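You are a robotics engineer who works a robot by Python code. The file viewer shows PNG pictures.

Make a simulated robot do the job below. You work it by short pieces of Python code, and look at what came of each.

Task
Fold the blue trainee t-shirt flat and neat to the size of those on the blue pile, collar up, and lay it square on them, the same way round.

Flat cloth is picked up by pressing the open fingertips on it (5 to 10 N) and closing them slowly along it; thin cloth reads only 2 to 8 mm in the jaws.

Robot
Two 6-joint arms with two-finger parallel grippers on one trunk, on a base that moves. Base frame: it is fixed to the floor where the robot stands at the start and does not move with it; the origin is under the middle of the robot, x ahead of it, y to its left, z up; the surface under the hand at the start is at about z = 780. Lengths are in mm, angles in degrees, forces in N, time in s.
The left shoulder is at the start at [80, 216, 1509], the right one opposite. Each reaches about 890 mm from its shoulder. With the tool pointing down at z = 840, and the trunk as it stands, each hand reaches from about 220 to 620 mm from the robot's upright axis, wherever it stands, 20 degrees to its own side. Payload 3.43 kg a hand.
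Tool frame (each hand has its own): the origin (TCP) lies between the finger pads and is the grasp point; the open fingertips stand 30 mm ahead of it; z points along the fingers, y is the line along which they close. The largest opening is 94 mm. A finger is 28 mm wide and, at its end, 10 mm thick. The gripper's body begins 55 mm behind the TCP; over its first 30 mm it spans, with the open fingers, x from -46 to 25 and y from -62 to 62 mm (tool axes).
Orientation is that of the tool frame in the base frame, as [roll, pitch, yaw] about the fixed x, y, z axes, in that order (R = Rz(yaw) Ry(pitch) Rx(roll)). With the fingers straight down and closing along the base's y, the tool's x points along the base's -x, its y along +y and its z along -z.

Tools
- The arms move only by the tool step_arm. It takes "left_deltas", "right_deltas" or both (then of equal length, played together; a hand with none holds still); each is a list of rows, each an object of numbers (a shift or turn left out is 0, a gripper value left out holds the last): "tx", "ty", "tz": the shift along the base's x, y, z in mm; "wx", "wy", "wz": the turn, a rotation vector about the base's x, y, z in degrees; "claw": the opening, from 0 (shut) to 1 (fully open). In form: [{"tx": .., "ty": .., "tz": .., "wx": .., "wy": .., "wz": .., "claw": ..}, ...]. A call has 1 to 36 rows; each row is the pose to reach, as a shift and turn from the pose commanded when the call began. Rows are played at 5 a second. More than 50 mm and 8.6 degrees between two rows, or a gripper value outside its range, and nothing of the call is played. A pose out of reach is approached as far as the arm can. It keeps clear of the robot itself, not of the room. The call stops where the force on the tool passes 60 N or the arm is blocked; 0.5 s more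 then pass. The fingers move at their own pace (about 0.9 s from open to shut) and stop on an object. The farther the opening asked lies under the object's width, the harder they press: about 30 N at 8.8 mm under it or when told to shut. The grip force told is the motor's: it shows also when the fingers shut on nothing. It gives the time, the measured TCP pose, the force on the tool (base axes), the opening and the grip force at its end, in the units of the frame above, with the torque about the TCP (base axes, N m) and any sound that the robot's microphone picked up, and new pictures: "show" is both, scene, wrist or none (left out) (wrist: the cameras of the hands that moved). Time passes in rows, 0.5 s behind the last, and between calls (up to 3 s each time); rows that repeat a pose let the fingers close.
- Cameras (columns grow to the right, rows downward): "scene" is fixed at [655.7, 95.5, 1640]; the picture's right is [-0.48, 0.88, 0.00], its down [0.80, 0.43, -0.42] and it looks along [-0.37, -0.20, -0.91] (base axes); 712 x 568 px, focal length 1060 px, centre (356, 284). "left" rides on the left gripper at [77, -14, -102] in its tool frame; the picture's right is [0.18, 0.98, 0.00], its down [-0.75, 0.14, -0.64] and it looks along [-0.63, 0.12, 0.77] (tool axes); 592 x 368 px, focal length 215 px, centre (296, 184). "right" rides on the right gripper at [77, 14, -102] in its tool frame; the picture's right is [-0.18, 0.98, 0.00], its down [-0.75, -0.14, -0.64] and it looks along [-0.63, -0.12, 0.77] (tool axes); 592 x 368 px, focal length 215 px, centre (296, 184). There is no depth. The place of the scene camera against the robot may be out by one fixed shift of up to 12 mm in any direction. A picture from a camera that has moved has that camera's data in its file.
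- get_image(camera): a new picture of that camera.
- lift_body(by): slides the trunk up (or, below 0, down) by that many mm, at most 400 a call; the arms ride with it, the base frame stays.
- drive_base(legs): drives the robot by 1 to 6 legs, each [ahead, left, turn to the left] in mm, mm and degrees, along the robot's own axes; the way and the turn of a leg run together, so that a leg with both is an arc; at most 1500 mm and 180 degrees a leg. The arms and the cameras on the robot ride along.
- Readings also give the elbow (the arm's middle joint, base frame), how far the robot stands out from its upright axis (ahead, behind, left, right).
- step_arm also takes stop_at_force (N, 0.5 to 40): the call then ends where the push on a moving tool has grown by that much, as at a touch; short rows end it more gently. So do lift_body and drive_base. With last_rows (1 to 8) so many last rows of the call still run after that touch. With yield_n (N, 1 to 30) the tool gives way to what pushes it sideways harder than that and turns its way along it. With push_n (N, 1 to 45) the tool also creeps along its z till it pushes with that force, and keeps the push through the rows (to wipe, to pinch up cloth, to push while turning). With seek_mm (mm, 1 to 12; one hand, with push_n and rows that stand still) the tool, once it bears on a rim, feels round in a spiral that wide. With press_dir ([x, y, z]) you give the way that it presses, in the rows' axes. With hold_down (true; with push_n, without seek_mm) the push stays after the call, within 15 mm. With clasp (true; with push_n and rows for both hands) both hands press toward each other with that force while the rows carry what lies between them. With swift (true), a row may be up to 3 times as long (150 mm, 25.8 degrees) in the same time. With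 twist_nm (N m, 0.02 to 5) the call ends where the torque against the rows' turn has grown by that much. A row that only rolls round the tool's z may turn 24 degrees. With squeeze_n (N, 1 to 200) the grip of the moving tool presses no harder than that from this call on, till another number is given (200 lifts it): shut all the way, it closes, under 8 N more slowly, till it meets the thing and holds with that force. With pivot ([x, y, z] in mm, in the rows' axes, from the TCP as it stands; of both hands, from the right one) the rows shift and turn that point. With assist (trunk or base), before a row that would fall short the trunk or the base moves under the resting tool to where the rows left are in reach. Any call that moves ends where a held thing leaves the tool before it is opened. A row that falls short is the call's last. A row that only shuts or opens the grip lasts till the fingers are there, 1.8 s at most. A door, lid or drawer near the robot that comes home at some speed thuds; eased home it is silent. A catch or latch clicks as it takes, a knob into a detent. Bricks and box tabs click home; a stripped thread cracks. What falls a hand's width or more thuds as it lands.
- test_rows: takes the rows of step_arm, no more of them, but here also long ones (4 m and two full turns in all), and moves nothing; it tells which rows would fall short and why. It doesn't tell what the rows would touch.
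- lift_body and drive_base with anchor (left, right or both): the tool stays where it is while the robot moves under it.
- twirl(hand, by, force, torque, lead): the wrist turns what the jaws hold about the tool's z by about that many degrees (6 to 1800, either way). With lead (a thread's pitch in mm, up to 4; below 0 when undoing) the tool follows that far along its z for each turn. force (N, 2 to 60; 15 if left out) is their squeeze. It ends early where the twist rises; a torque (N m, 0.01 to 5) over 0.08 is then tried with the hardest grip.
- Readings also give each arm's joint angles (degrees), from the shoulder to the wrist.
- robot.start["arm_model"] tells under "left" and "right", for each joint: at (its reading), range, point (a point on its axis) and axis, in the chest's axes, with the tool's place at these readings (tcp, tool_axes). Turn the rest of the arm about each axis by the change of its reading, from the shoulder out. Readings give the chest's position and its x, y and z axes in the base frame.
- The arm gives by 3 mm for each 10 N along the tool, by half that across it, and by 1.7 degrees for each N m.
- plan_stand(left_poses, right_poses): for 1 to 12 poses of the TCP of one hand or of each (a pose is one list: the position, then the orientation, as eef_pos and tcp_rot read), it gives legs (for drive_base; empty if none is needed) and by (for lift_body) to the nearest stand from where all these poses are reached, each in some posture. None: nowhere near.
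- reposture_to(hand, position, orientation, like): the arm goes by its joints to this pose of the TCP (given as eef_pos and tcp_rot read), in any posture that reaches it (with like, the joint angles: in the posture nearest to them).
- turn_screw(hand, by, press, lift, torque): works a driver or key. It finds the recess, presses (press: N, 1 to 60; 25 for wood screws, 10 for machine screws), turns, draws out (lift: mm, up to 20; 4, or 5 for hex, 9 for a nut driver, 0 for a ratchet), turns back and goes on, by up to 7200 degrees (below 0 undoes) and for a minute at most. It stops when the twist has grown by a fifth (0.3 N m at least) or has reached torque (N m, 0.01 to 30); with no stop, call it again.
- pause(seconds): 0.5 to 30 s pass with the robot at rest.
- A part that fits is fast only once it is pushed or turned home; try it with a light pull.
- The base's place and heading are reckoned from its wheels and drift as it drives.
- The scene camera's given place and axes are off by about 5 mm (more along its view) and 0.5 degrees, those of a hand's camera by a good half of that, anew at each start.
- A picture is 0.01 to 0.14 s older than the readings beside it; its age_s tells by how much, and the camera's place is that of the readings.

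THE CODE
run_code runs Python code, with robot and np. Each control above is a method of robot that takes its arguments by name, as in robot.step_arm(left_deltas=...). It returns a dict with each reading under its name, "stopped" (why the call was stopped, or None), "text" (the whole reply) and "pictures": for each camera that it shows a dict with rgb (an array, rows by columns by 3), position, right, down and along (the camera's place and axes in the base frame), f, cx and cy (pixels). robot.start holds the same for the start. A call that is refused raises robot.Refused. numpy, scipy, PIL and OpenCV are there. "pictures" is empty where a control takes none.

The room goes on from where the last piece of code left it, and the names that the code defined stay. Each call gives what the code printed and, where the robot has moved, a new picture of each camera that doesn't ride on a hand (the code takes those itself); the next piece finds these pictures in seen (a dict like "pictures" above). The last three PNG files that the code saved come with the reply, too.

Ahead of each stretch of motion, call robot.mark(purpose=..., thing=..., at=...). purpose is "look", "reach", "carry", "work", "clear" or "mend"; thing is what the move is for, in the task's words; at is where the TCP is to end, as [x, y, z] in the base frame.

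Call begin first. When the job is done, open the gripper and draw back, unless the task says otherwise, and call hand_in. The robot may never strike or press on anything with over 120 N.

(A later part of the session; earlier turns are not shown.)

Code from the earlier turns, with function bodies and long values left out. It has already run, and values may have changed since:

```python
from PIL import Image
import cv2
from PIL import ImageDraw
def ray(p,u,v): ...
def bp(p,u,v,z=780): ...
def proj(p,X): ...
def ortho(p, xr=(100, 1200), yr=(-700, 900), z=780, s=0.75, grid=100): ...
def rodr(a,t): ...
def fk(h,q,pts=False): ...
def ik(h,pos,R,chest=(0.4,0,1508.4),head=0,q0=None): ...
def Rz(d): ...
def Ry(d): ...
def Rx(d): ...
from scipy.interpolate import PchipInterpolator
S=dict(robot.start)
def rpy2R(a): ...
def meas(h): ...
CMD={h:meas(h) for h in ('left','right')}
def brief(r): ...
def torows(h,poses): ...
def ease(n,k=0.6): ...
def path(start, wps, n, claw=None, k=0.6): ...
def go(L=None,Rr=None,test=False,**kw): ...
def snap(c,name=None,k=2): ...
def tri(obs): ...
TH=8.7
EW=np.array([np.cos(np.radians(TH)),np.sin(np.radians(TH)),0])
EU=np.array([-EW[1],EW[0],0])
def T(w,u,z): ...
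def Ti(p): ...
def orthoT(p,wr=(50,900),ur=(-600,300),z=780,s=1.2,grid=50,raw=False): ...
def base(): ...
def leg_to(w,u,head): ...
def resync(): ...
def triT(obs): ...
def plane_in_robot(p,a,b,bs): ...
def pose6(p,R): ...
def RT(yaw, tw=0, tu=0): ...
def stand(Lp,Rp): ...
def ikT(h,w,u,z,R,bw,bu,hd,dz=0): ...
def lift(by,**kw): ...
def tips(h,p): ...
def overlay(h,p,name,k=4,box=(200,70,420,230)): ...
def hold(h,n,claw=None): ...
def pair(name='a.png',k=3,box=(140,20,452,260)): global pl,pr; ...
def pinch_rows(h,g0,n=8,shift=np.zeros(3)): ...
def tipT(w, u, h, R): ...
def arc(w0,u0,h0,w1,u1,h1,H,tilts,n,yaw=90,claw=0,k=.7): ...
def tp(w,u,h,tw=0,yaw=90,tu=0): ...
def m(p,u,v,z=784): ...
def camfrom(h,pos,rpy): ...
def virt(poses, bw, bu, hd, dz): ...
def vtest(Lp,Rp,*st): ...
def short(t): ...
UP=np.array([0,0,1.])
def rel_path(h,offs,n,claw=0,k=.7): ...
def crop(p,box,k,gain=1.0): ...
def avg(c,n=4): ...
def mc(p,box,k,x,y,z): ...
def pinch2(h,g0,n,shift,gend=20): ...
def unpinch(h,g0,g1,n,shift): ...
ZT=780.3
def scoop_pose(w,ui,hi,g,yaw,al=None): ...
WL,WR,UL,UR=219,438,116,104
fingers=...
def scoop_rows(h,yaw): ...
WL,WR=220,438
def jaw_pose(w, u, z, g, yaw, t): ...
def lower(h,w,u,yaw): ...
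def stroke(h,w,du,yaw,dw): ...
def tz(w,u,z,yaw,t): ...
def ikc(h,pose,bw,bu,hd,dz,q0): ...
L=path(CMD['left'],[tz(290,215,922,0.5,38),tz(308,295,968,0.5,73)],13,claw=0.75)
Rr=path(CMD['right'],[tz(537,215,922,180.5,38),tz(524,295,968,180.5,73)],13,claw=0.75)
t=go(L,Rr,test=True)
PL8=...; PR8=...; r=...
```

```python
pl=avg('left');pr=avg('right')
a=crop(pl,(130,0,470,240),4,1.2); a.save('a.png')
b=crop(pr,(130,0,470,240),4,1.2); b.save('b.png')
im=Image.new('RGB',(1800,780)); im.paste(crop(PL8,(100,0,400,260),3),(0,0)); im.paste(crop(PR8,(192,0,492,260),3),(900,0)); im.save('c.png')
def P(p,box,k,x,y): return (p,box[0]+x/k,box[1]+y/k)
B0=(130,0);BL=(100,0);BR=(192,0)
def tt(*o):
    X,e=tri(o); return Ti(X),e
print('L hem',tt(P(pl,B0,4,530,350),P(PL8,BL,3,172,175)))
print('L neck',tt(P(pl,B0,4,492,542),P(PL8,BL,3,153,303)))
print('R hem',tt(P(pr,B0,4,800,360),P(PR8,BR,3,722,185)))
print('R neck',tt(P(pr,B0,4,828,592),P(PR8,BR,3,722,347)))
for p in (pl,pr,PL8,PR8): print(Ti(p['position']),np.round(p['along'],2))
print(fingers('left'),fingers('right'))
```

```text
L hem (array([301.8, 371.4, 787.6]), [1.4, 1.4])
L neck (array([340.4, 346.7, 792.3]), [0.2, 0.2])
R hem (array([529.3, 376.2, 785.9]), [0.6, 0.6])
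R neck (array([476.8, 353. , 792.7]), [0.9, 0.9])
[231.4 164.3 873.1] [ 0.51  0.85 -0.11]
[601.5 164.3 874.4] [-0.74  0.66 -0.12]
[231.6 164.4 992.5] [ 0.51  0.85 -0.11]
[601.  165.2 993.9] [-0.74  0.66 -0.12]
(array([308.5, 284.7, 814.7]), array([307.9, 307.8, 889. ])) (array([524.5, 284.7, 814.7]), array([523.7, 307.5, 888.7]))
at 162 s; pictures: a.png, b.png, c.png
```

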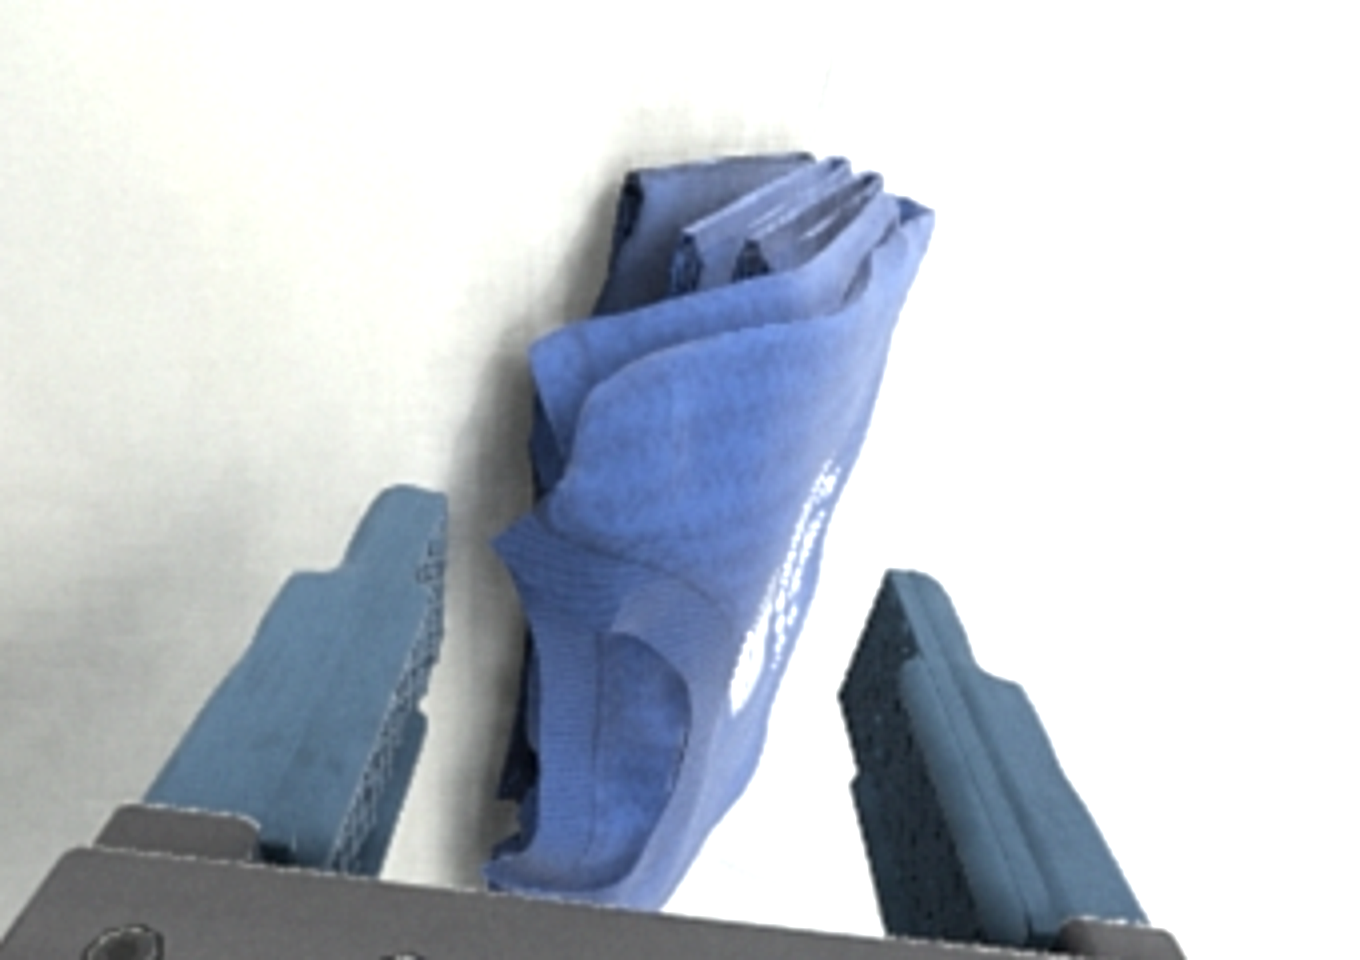

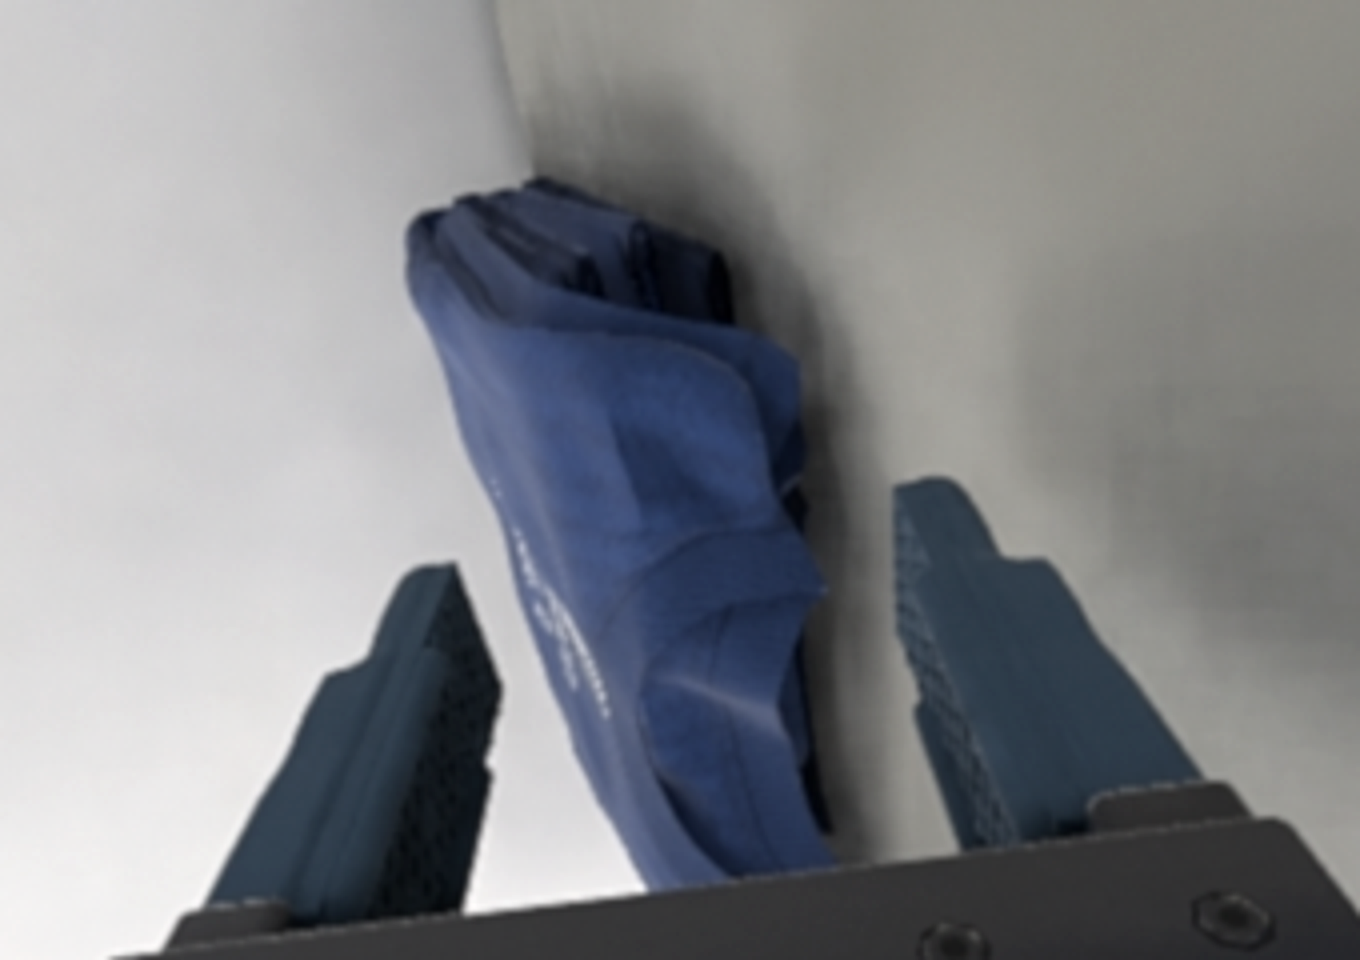

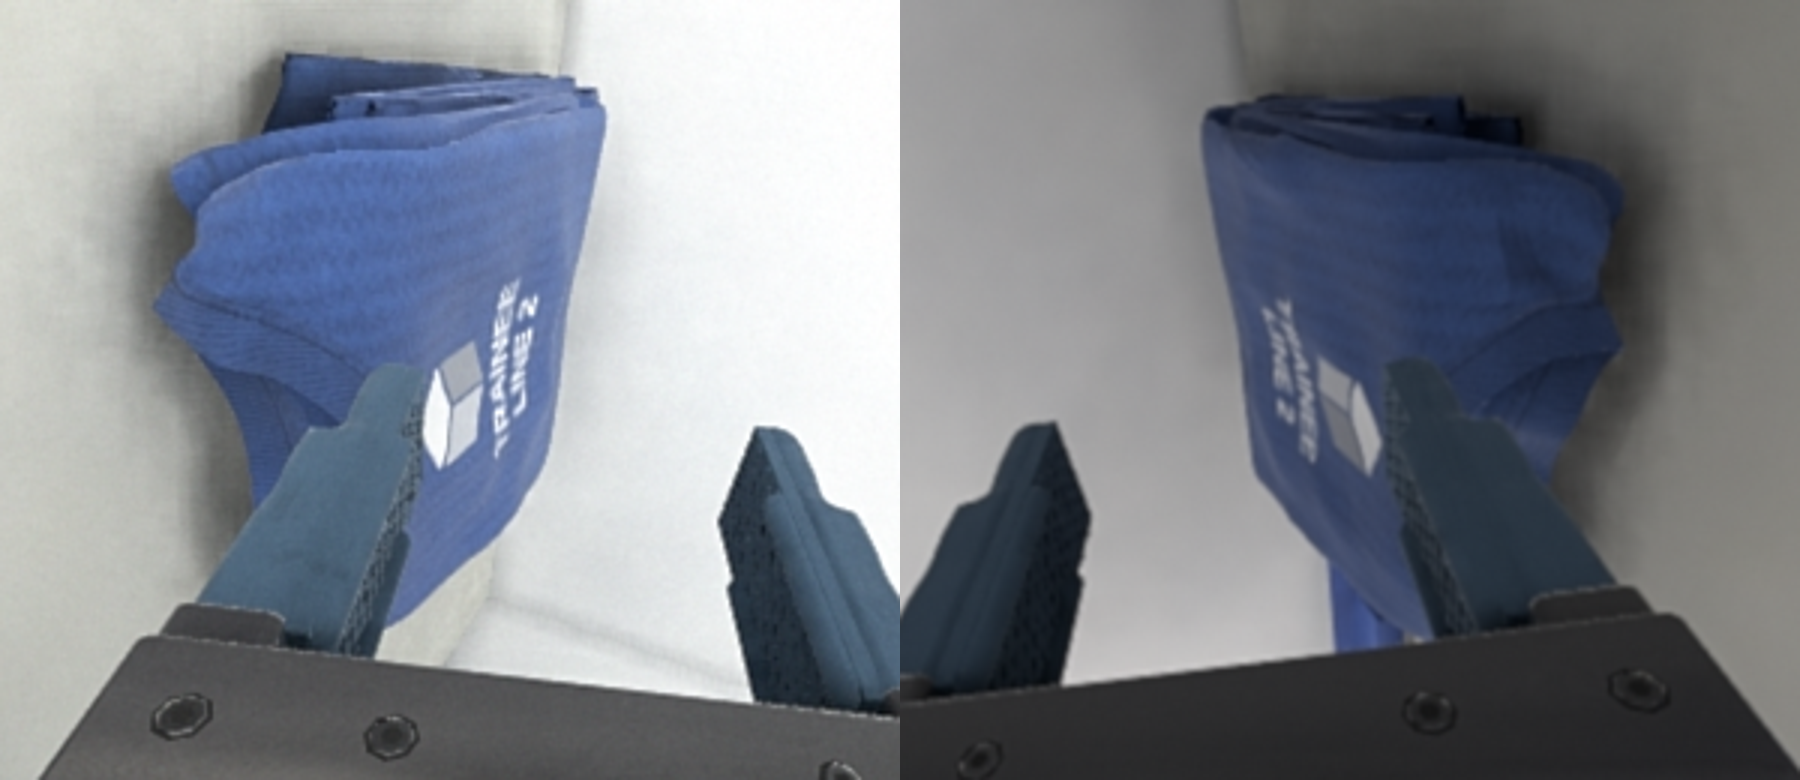

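```python
print('pile L0',tt(P(pl,B0,4,630,175),P(PL8,BL,3,288,55)))
print('pile L1',tt(P(pl,B0,4,685,232),P(PL8,BL,3,335,97)))
print('my nose L',tt(P(pl,B0,4,933,210),P(PL8,BL,3,597,88)))
print('shoulder L',tt(P(pl,B0,4,590,395),P(PL8,BL,3,200,215)))
im=Image.new('RGB',(1800,1000))
im.paste(crop(pl,(240,30,375,180),6,1.3),(0,0)); im.paste(crop(PL8,(140,0,310,140),5,1.3),(850,0)); im.save('a.png')
im=Image.new('RGB',(1800,1000))
im.paste(crop(pr,(220,30,355,180),6,1.8),(0,0)); im.paste(crop(PR8,(280,0,450,140),5,1.8),(850,0)); im.save('b.png')
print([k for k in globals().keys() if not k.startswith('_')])
```

```text
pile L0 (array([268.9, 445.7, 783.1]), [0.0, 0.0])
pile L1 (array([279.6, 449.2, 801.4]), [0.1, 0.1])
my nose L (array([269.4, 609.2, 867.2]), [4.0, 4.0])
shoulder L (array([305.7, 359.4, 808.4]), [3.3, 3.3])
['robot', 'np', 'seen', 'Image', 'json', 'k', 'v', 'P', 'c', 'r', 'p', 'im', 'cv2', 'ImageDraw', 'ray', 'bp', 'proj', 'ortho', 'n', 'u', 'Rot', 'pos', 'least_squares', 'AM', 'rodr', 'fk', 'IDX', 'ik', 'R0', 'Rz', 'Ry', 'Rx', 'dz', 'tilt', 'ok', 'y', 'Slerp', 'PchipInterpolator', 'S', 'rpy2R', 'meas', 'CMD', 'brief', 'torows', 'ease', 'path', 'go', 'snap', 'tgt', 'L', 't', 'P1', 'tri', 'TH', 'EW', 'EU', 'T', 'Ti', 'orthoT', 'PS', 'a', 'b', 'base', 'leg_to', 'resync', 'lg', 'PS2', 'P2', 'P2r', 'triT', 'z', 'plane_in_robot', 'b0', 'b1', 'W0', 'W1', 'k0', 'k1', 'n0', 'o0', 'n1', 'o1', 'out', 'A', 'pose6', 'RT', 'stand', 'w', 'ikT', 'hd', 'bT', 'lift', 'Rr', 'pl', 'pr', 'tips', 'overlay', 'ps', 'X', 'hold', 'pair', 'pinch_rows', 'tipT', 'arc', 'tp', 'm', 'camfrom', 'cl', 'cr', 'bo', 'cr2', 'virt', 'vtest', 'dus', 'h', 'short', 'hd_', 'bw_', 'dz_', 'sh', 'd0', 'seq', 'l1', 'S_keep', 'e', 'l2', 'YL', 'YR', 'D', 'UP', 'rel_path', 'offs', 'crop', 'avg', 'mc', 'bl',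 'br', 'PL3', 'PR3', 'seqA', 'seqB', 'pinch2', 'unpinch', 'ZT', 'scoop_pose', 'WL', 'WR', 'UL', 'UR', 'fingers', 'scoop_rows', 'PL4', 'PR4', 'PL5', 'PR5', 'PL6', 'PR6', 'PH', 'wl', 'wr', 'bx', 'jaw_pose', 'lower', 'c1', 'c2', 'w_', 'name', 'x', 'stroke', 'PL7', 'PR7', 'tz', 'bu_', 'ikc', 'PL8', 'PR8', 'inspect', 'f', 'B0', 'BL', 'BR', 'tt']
at 162 s; pictures: a.png, b.png
```

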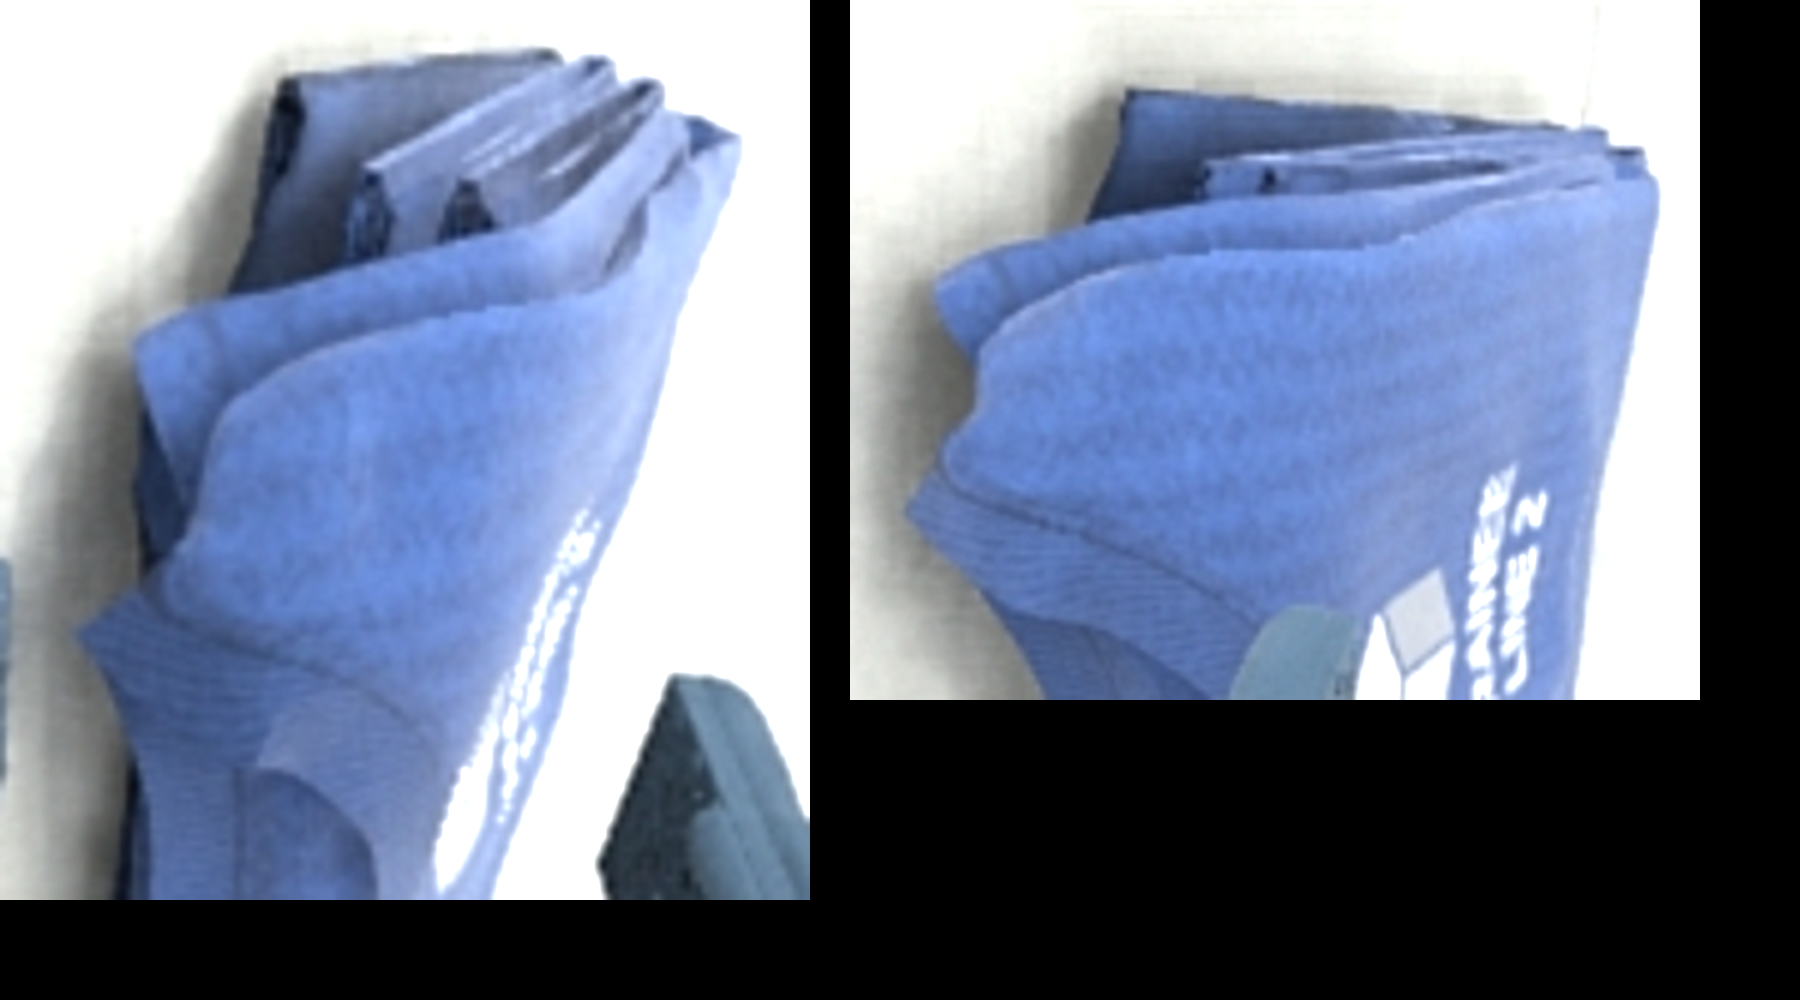

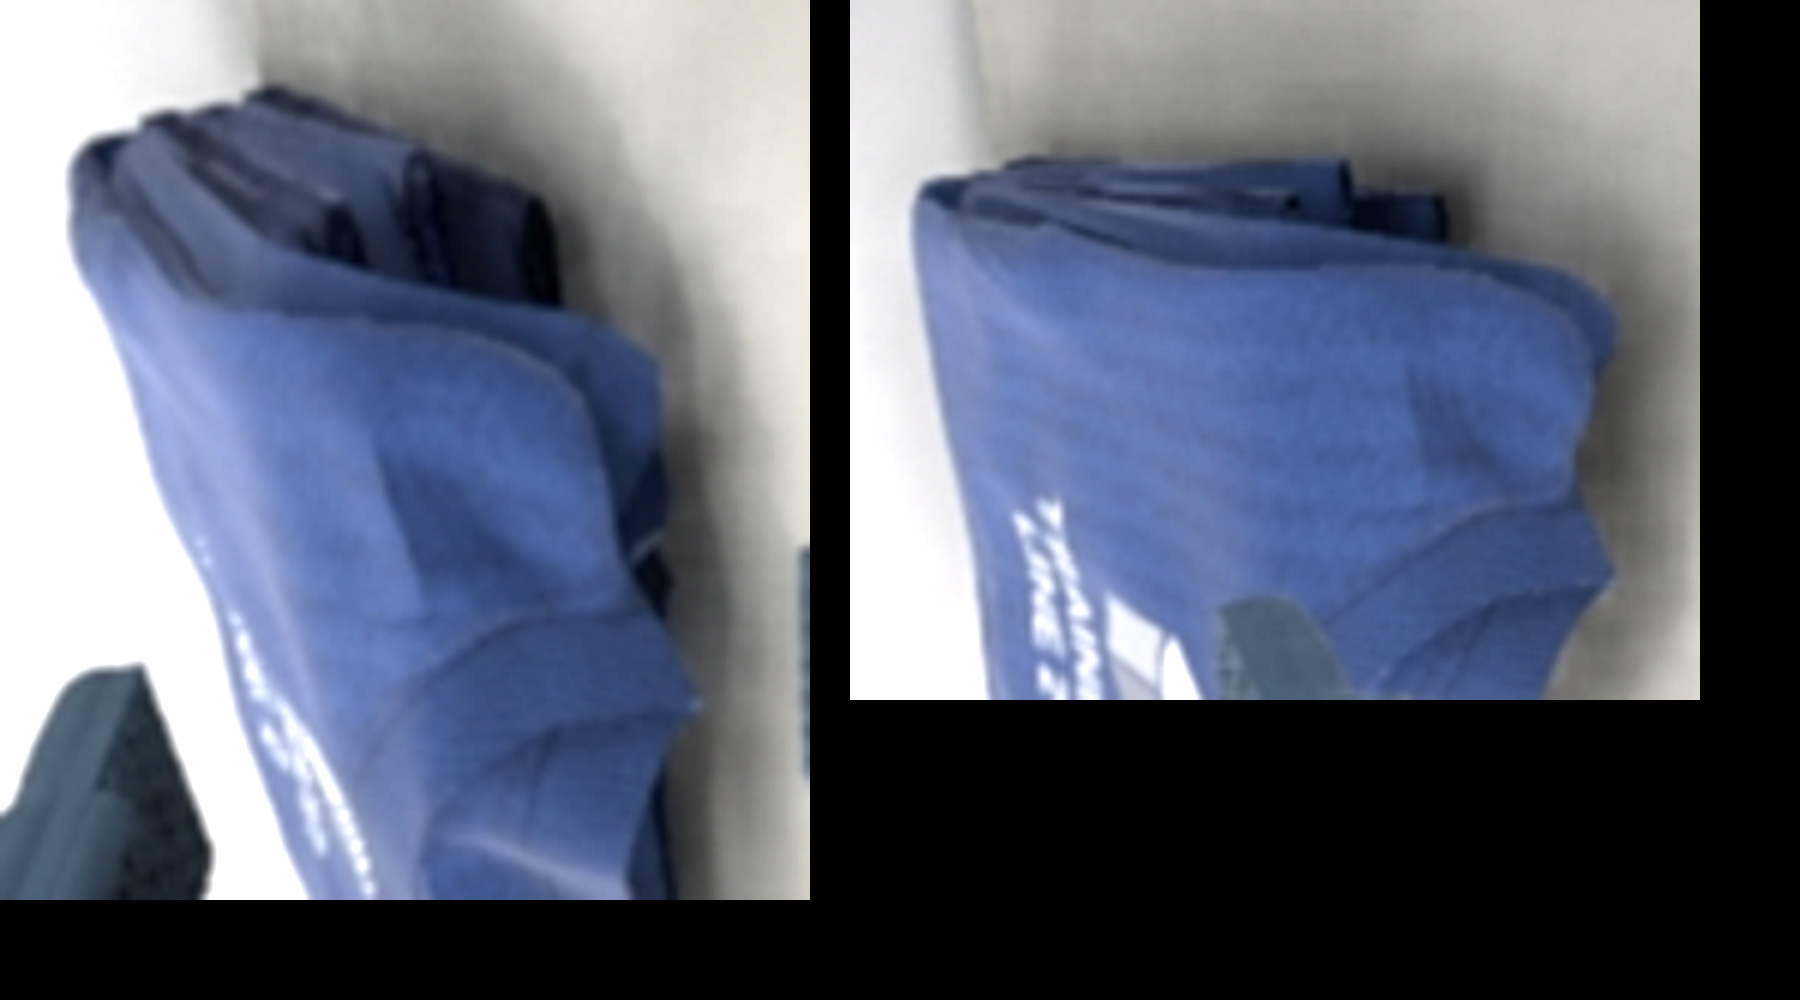

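```python
print('ZT',ZT,'WL',WL,'WR',WR,'UL',UL,'UR',UR)
print(S['left_joint angles'],S['right_joint angles'])
# earlier pictures of the laying
for nm in ['PL5','PL6','PL7','PR7']:
    p=globals()[nm]; print(nm,Ti(p['position']),np.round(p['along'],2))
im=Image.new('RGB',(1776,1104))
for i,nm in enumerate(['PL7','PR7','PL6','PR6']):
    p=globals()[nm]; im.paste(Image.fromarray(p['rgb']).resize((888,552),Image.BICUBIC),((i%2)*888,(i//2)*552))
im.save('a.png')
```

```text
ZT 780.3 WL 220 WR 438 UL 116 UR 104
[-56.2, 32.7, 0.0, 55.6, -72.9, -81.4, -0.5] [28.6, 15.2, 0.0, 83.0, 64.4, -59.2, -159.7]
PL5 [ 220.4  181.7 1207.7] [ 0.52  0.76 -0.38]
PL6 [ 226.6  446.3 1207.4] [ 0.52  0.76 -0.38]
PL7 [ 196.1  330.5 1026.6] [ 0.6   0.22 -0.77]
PR7 [ 628.4  334.4 1027.1] [-0.64  0.02 -0.77]
at 162 s; pictures: a.png
```

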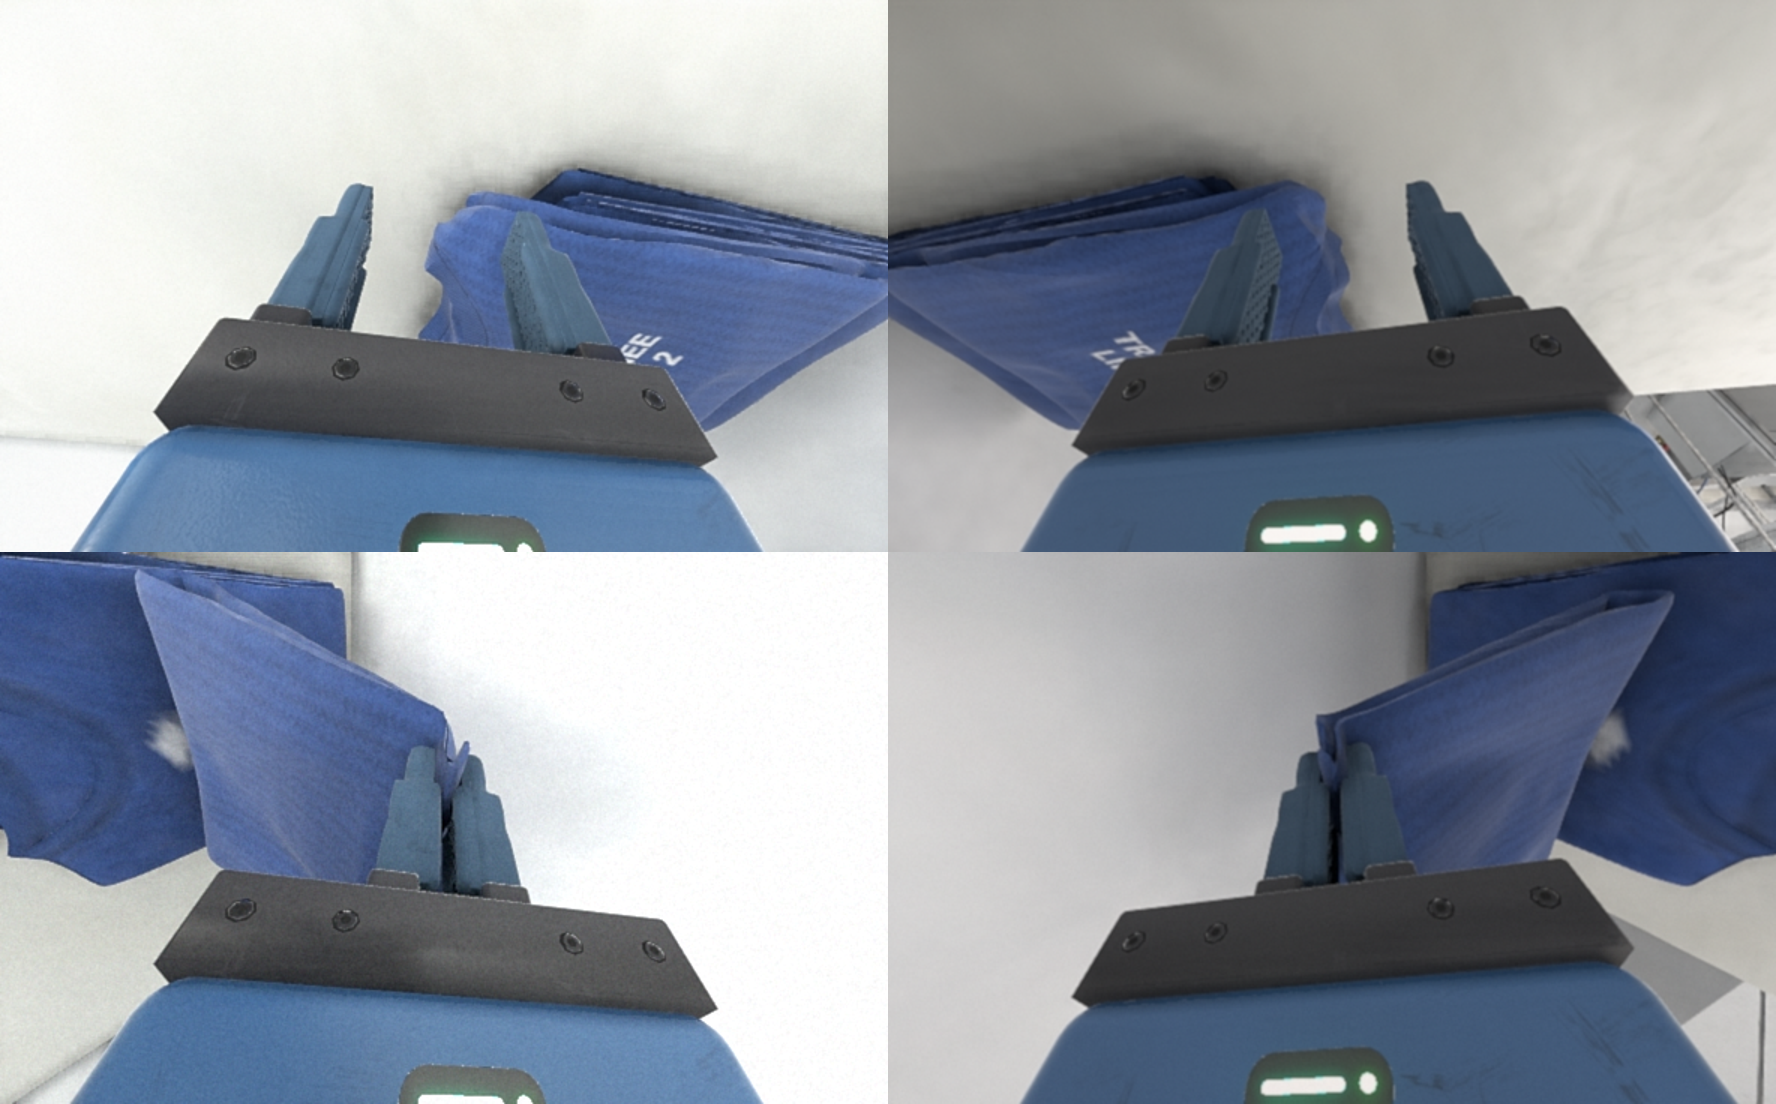

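```python
def curve(p,box,k,pts,n=200):
    pts=np.array(pts,float); s=np.r_[0,np.cumsum(np.linalg.norm(np.diff(pts,axis=0),axis=1))]
    q=PchipInterpolator(s,pts)(np.linspace(0,s[-1],n)); return [(p,box[0]+x/k,box[1]+y/k) for x,y in q]
def match(obs,cv):
    best=None
    for o in cv:
        d1=ray(*obs);d2=ray(*o); n=np.cross(d1,d2); n/=np.linalg.norm(n)
        e=abs((np.array(obs[0]['position'])-np.array(o[0]['position']))@n)
        if best is None or e<best[0]: best=(e,o)
    return tt(obs,best[1])
cvH=curve(PL8,(140,0),5,[(x-850,y) for x,y in [(935,285),(960,264),(1000,245),(1100,222),(1200,208),(1300,197),(1400,185),(1480,170),(1560,160)]])
for x,y in [(133,345),(180,318),(230,297),(330,275),(430,243),(530,225),(575,195),(620,150)]:
    print('L side',(x,y),match(P(pl,(240,30),6,x,y),cvH))
cvH=curve(PR8,(280,0),5,[(x-850,y) for x,y in [(1618,325),(1605,295),(1560,272),(1450,245),(1350,228),(1250,213),(1150,200),(1050,188),(1000,182)]])
for x,y in [(660,365),(640,345),(600,320),(530,305),(430,288),(330,262),(270,240),(220,195)]:
    print('R side',(x,y),match(P(pr,(220,30),6,x,y),cvH))
print('hemL',tt(P(pl,(240,30),6,133,347),P(PL8,(140,0),5,84,290)))
print('neckL',tt(P(pl,(240,30),6,77,635),P(PL8,(140,0),5,55,513)))
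print('hemR',tt(P(pr,(220,30),6,660,365),P(PR8,(280,0),5,766,310)))
print('neckR',tt(P(pr,(220,30),6,702,707),P(PR8,(280,0),5,765,578)))
print('pileL0',tt(P(pl,(240,30),6,290,78),P(PL8,(140,0),5,280,92)))
print('pileL1',tt(P(pl,(240,30),6,370,165),P(PL8,(140,0),5,357,163)))
print('pileL2',tt(P(pl,(240,30),6,467,180),P(PL8,(140,0),5,420,170)))
print('pileR0',tt(P(pr,(220,30),6,535,197),P(PR8,(280,0),5,590,197)))
print('pileR1',tt(P(pr,(220,30),6,422,152),P(PR8,(280,0),5,495,162)))
print('pileR2',tt(P(pr,(220,30),6,338,203),P(PR8,(280,0),5,440,195)))
# cross-camera checks
print('neckL from both',tt(P(pl,(240,30),6,77,635),P(pr,B0,4,838,868)))
print('neckR from both',tt(P(pl,B0,4,483,878),P(pr,(220,30),6,702,707)))
# finger overlay
def ov(p,h,box,k,gain=1.3):
    im=crop(p,box,k,gain); d=ImageDraw.Draw(im); pos,R=meas(h); g=S[h+'_gripper_width']
    for s in(-1,1):
        pts=[pos+R@np.array([x,s*(g/2+y),z]) for x,y,z in [(14,0,0),(14,0,30),(-14,0,30),(14,0,30),(14,10,30),(14,10,10)]]
        uv=(proj(p,np.array(pts))[0]-np.array(box[:2])+.5)*k
        d.line([tuple(x) for x in uv],fill=(255,0,0))
    return im
ov(pl,'left',(170,90,430,240),6).save('a.png'); ov(pr,'right',(170,90,430,240),6,1.8).save('b.png')
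```

```text
L side (133, 345) (array([301.4, 374.6, 786. ]), [0.1, 0.1])
L side (180, 318) (array([295.9, 377.2, 792.8]), [0.0, 0.0])
L side (230, 297) (array([292.1, 382.9, 798.9]), [0.0, 0.0])
L side (330, 275) (array([286.2, 390.1, 813.3]), [0.0, 0.0])
L side (430, 243) (array([282.5, 414.5, 823.9]), [0.1, 0.1])
L side (530, 225) (array([277.8, 427.7, 838.7]), [0.1, 0.1])
L side (575, 195) (array([277.1, 465.9, 841.2]), [0.0, 0.0])
L side (620, 150) (array([274.8, 527.2, 842.2]), [0.1, 0.1])
R side (660, 365) (array([529.1, 376.7, 785.9]), [0.1, 0.1])
R side (640, 345) (array([532.6, 378.4, 788.5]), [0.1, 0.1])
R side (600, 320) (array([536.1, 385.3, 792.5]), [0.1, 0.1])
R side (530, 305) (array([540.9, 387.9, 803.8]), [0.1, 0.1])
R side (430, 288) (array([546.8, 390.9, 819.6]), [0.0, 0.0])
R side (330, 262) (array([551.5, 405.3, 832.7]), [0.1, 0.1])
R side (270, 240) (array([553.6, 424.7, 839.3]), [0.1, 0.1])
R side (220, 195) (array([554. , 481.2, 839.9]), [0.0, 0.0])
hemL (array([301.7, 370.8, 787.5]), [1.1, 1.1])
neckL (array([341.6, 346.8, 791.9]), [0.4, 0.4])
hemR (array([529.1, 374.6, 786.7]), [0.5, 0.5])
neckR (array([477.2, 352.5, 792.9]), [0.8, 0.8])
pileL0 (array([268.2, 443.7, 784.5]), [0.5, 0.5])
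pileL1 (array([279.2, 447.5, 802.2]), [0.4, 0.4])
pileL2 (array([276.2, 442.4, 822.8]), [0.3, 0.3])
pileR0 (array([545.8, 440.2, 783.3]), [0.3, 0.3])
pileR1 (array([556. , 455.5, 800.7]), [0.2, 0.2])
pileR2 (array([553. , 446.8, 821.5]), [0.2, 0.2])
neckL from both (array([349.8, 362.3, 788.3]), [2.9, 2.9])
neckR from both (array([477.1, 351.8, 794.3]), [1.2, 1.2])
at 162 s; pictures: a.png, b.png
```

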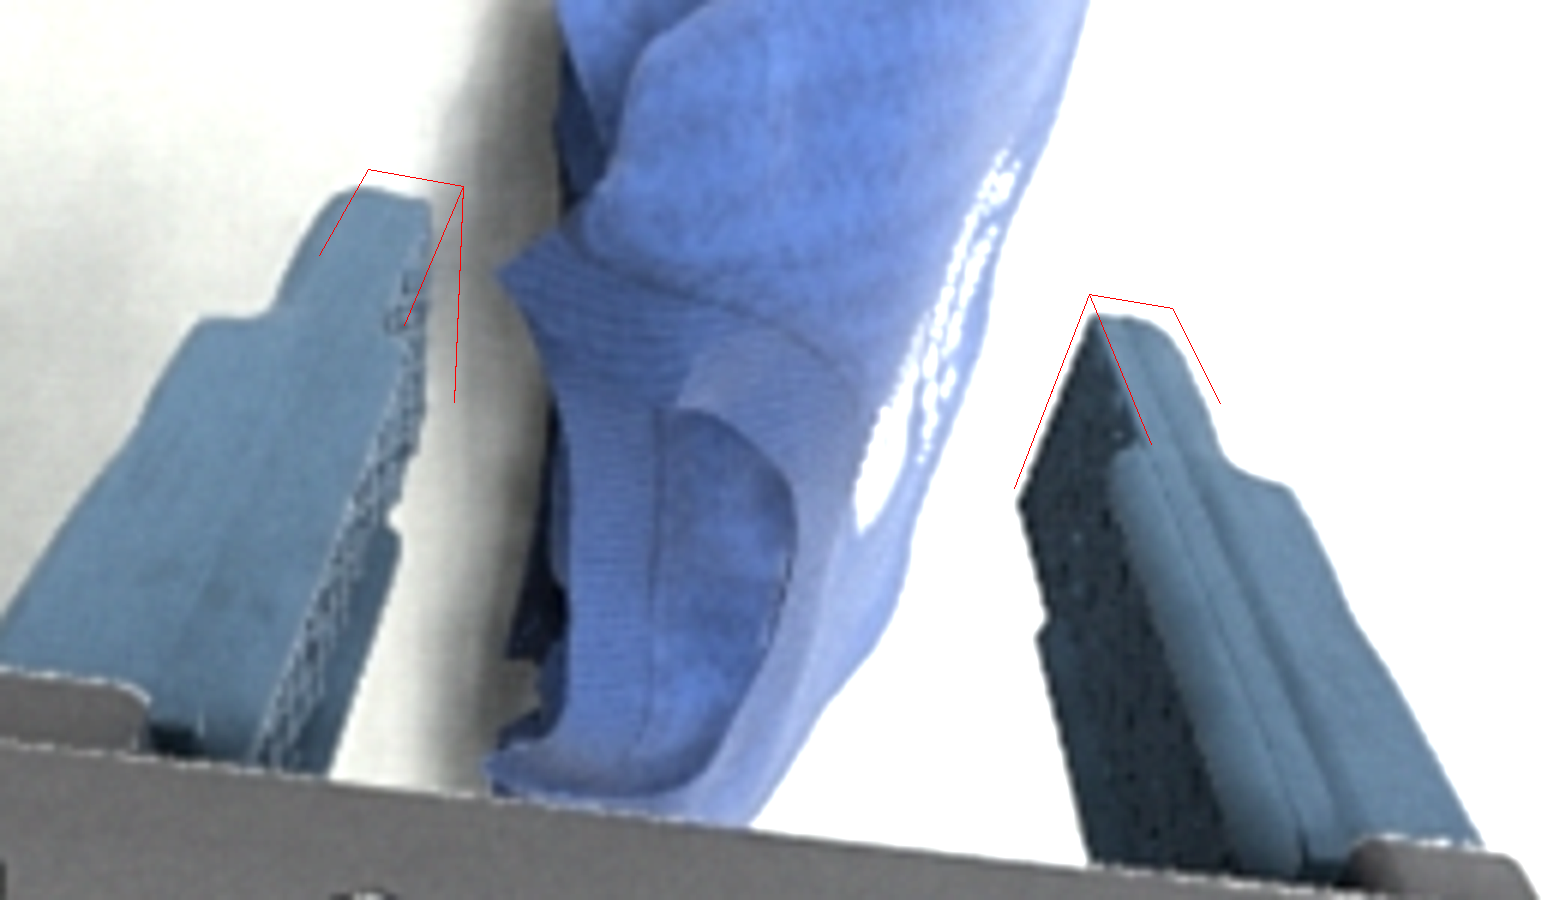

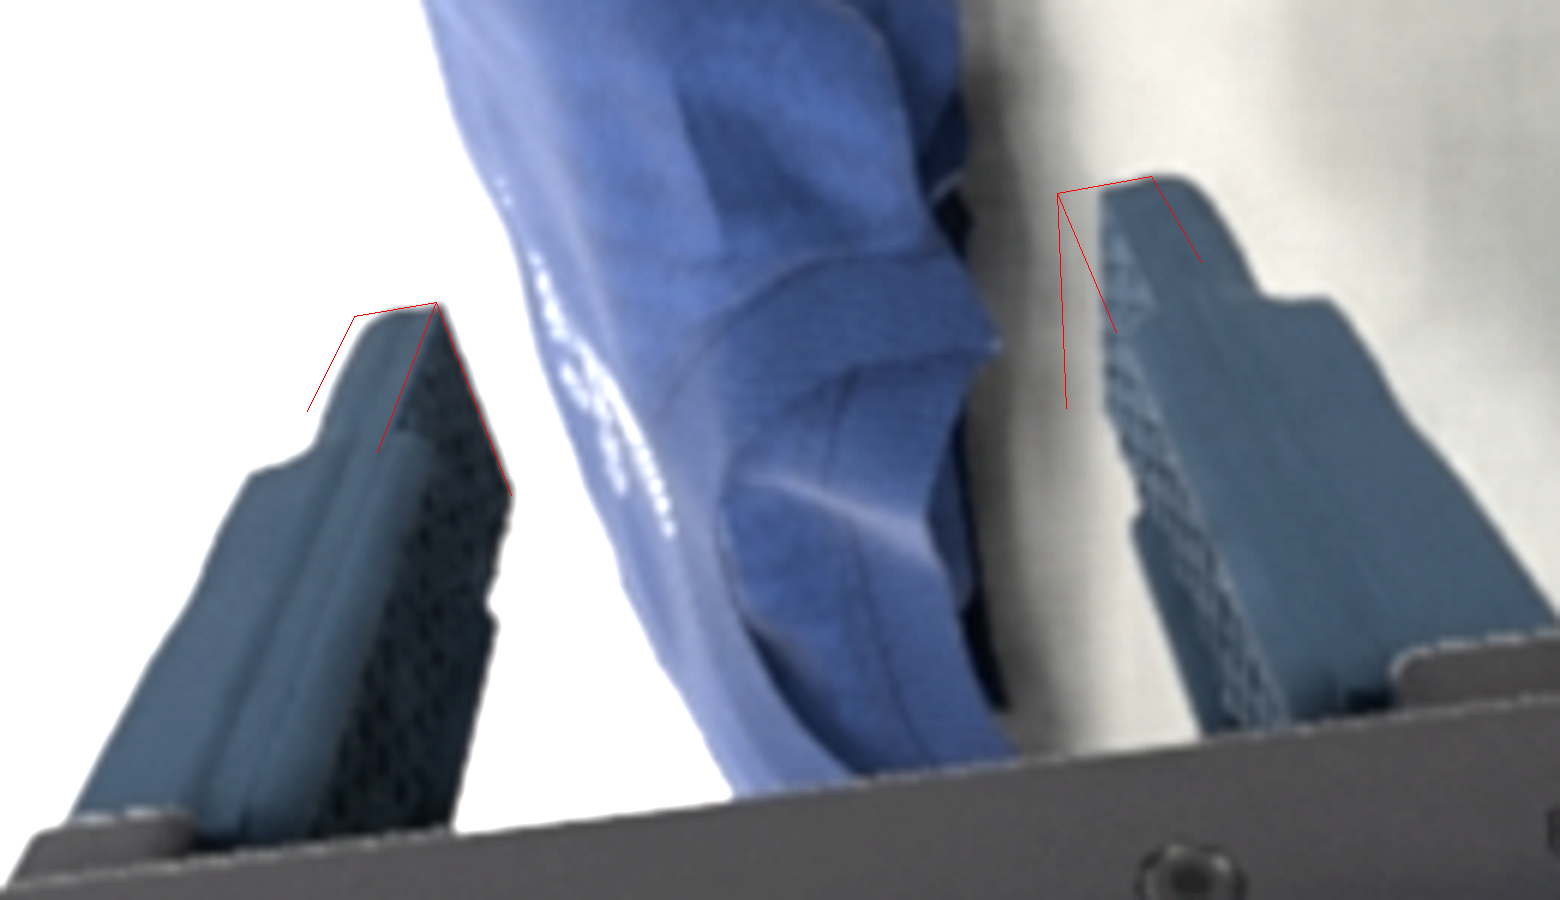

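```python
import matplotlib
```

```text
Traceback (most recent call last):
  File "code79", line 2, in <module>
    import matplotlib
ModuleNotFoundError: No module named 'matplotlib'
at 162 s; pictures: none, as the robot has not moved
```

```python
def upright(p,wr=(-.35,1.0),zr=(-.75,.15),s=1100,gain=1.2,flip=False):
    # virtual camera at the same place looking along +u, x=(dw/du), y=(dz/du)
    if flip: wr=(-wr[1],-wr[0])
    W=int((wr[1]-wr[0])*s);H=int((zr[1]-zr[0])*s)
    a=wr[0]+(np.arange(W)+.5)/s; b=zr[1]-(np.arange(H)+.5)/s
    A_,B_=np.meshgrid(a,b)
    X=np.array(p['position'])+100*(EU+A_[...,None]*EW+B_[...,None]*UP)
    uv,al=proj(p,X); uv[al<=1]=-10
    im=cv2.remap(p['rgb'],uv[...,0].astype('f4'),uv[...,1].astype('f4'),cv2.INTER_CUBIC)
    im=Image.fromarray(np.clip(im*gain,0,255).astype('u1')); d=ImageDraw.Draw(im,'RGBA')
    for x in np.arange(np.ceil(wr[0]*10)/10,wr[1],.1):
        c=(x-wr[0])*s; d.line([(c,0),(c,H)],fill=(255,0,0,50)); d.text((c+2,2),'%.1f'%x,fill=(255,60,0,255))
    for y in np.arange(np.ceil(zr[0]*10)/10,zr[1],.1):
        r_=(zr[1]-y)*s; d.line([(0,r_),(W,r_)],fill=(255,0,0,50)); d.text((2,r_),'%.1f'%y,fill=(255,60,0,255))
    return im
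def two(a,b,name):
    im=Image.new('RGB',(max(a.width,b.width),a.height+b.height)); im.paste(a,(0,0)); im.paste(b,(0,a.height)); im.save(name)
two(upright(pl,(0,1.5),(-.55,.05),1100),upright(pr,(0,1.5),(-.55,.05),1100,1.7,True),'a.png')
two(upright(PL8,(0,1.5),(-1.15,-.15),750),upright(PR8,(0,1.5),(-1.15,-.15),750,1.7,True),'b.png')
```

```text
at 162 s; pictures: a.png, b.png
```

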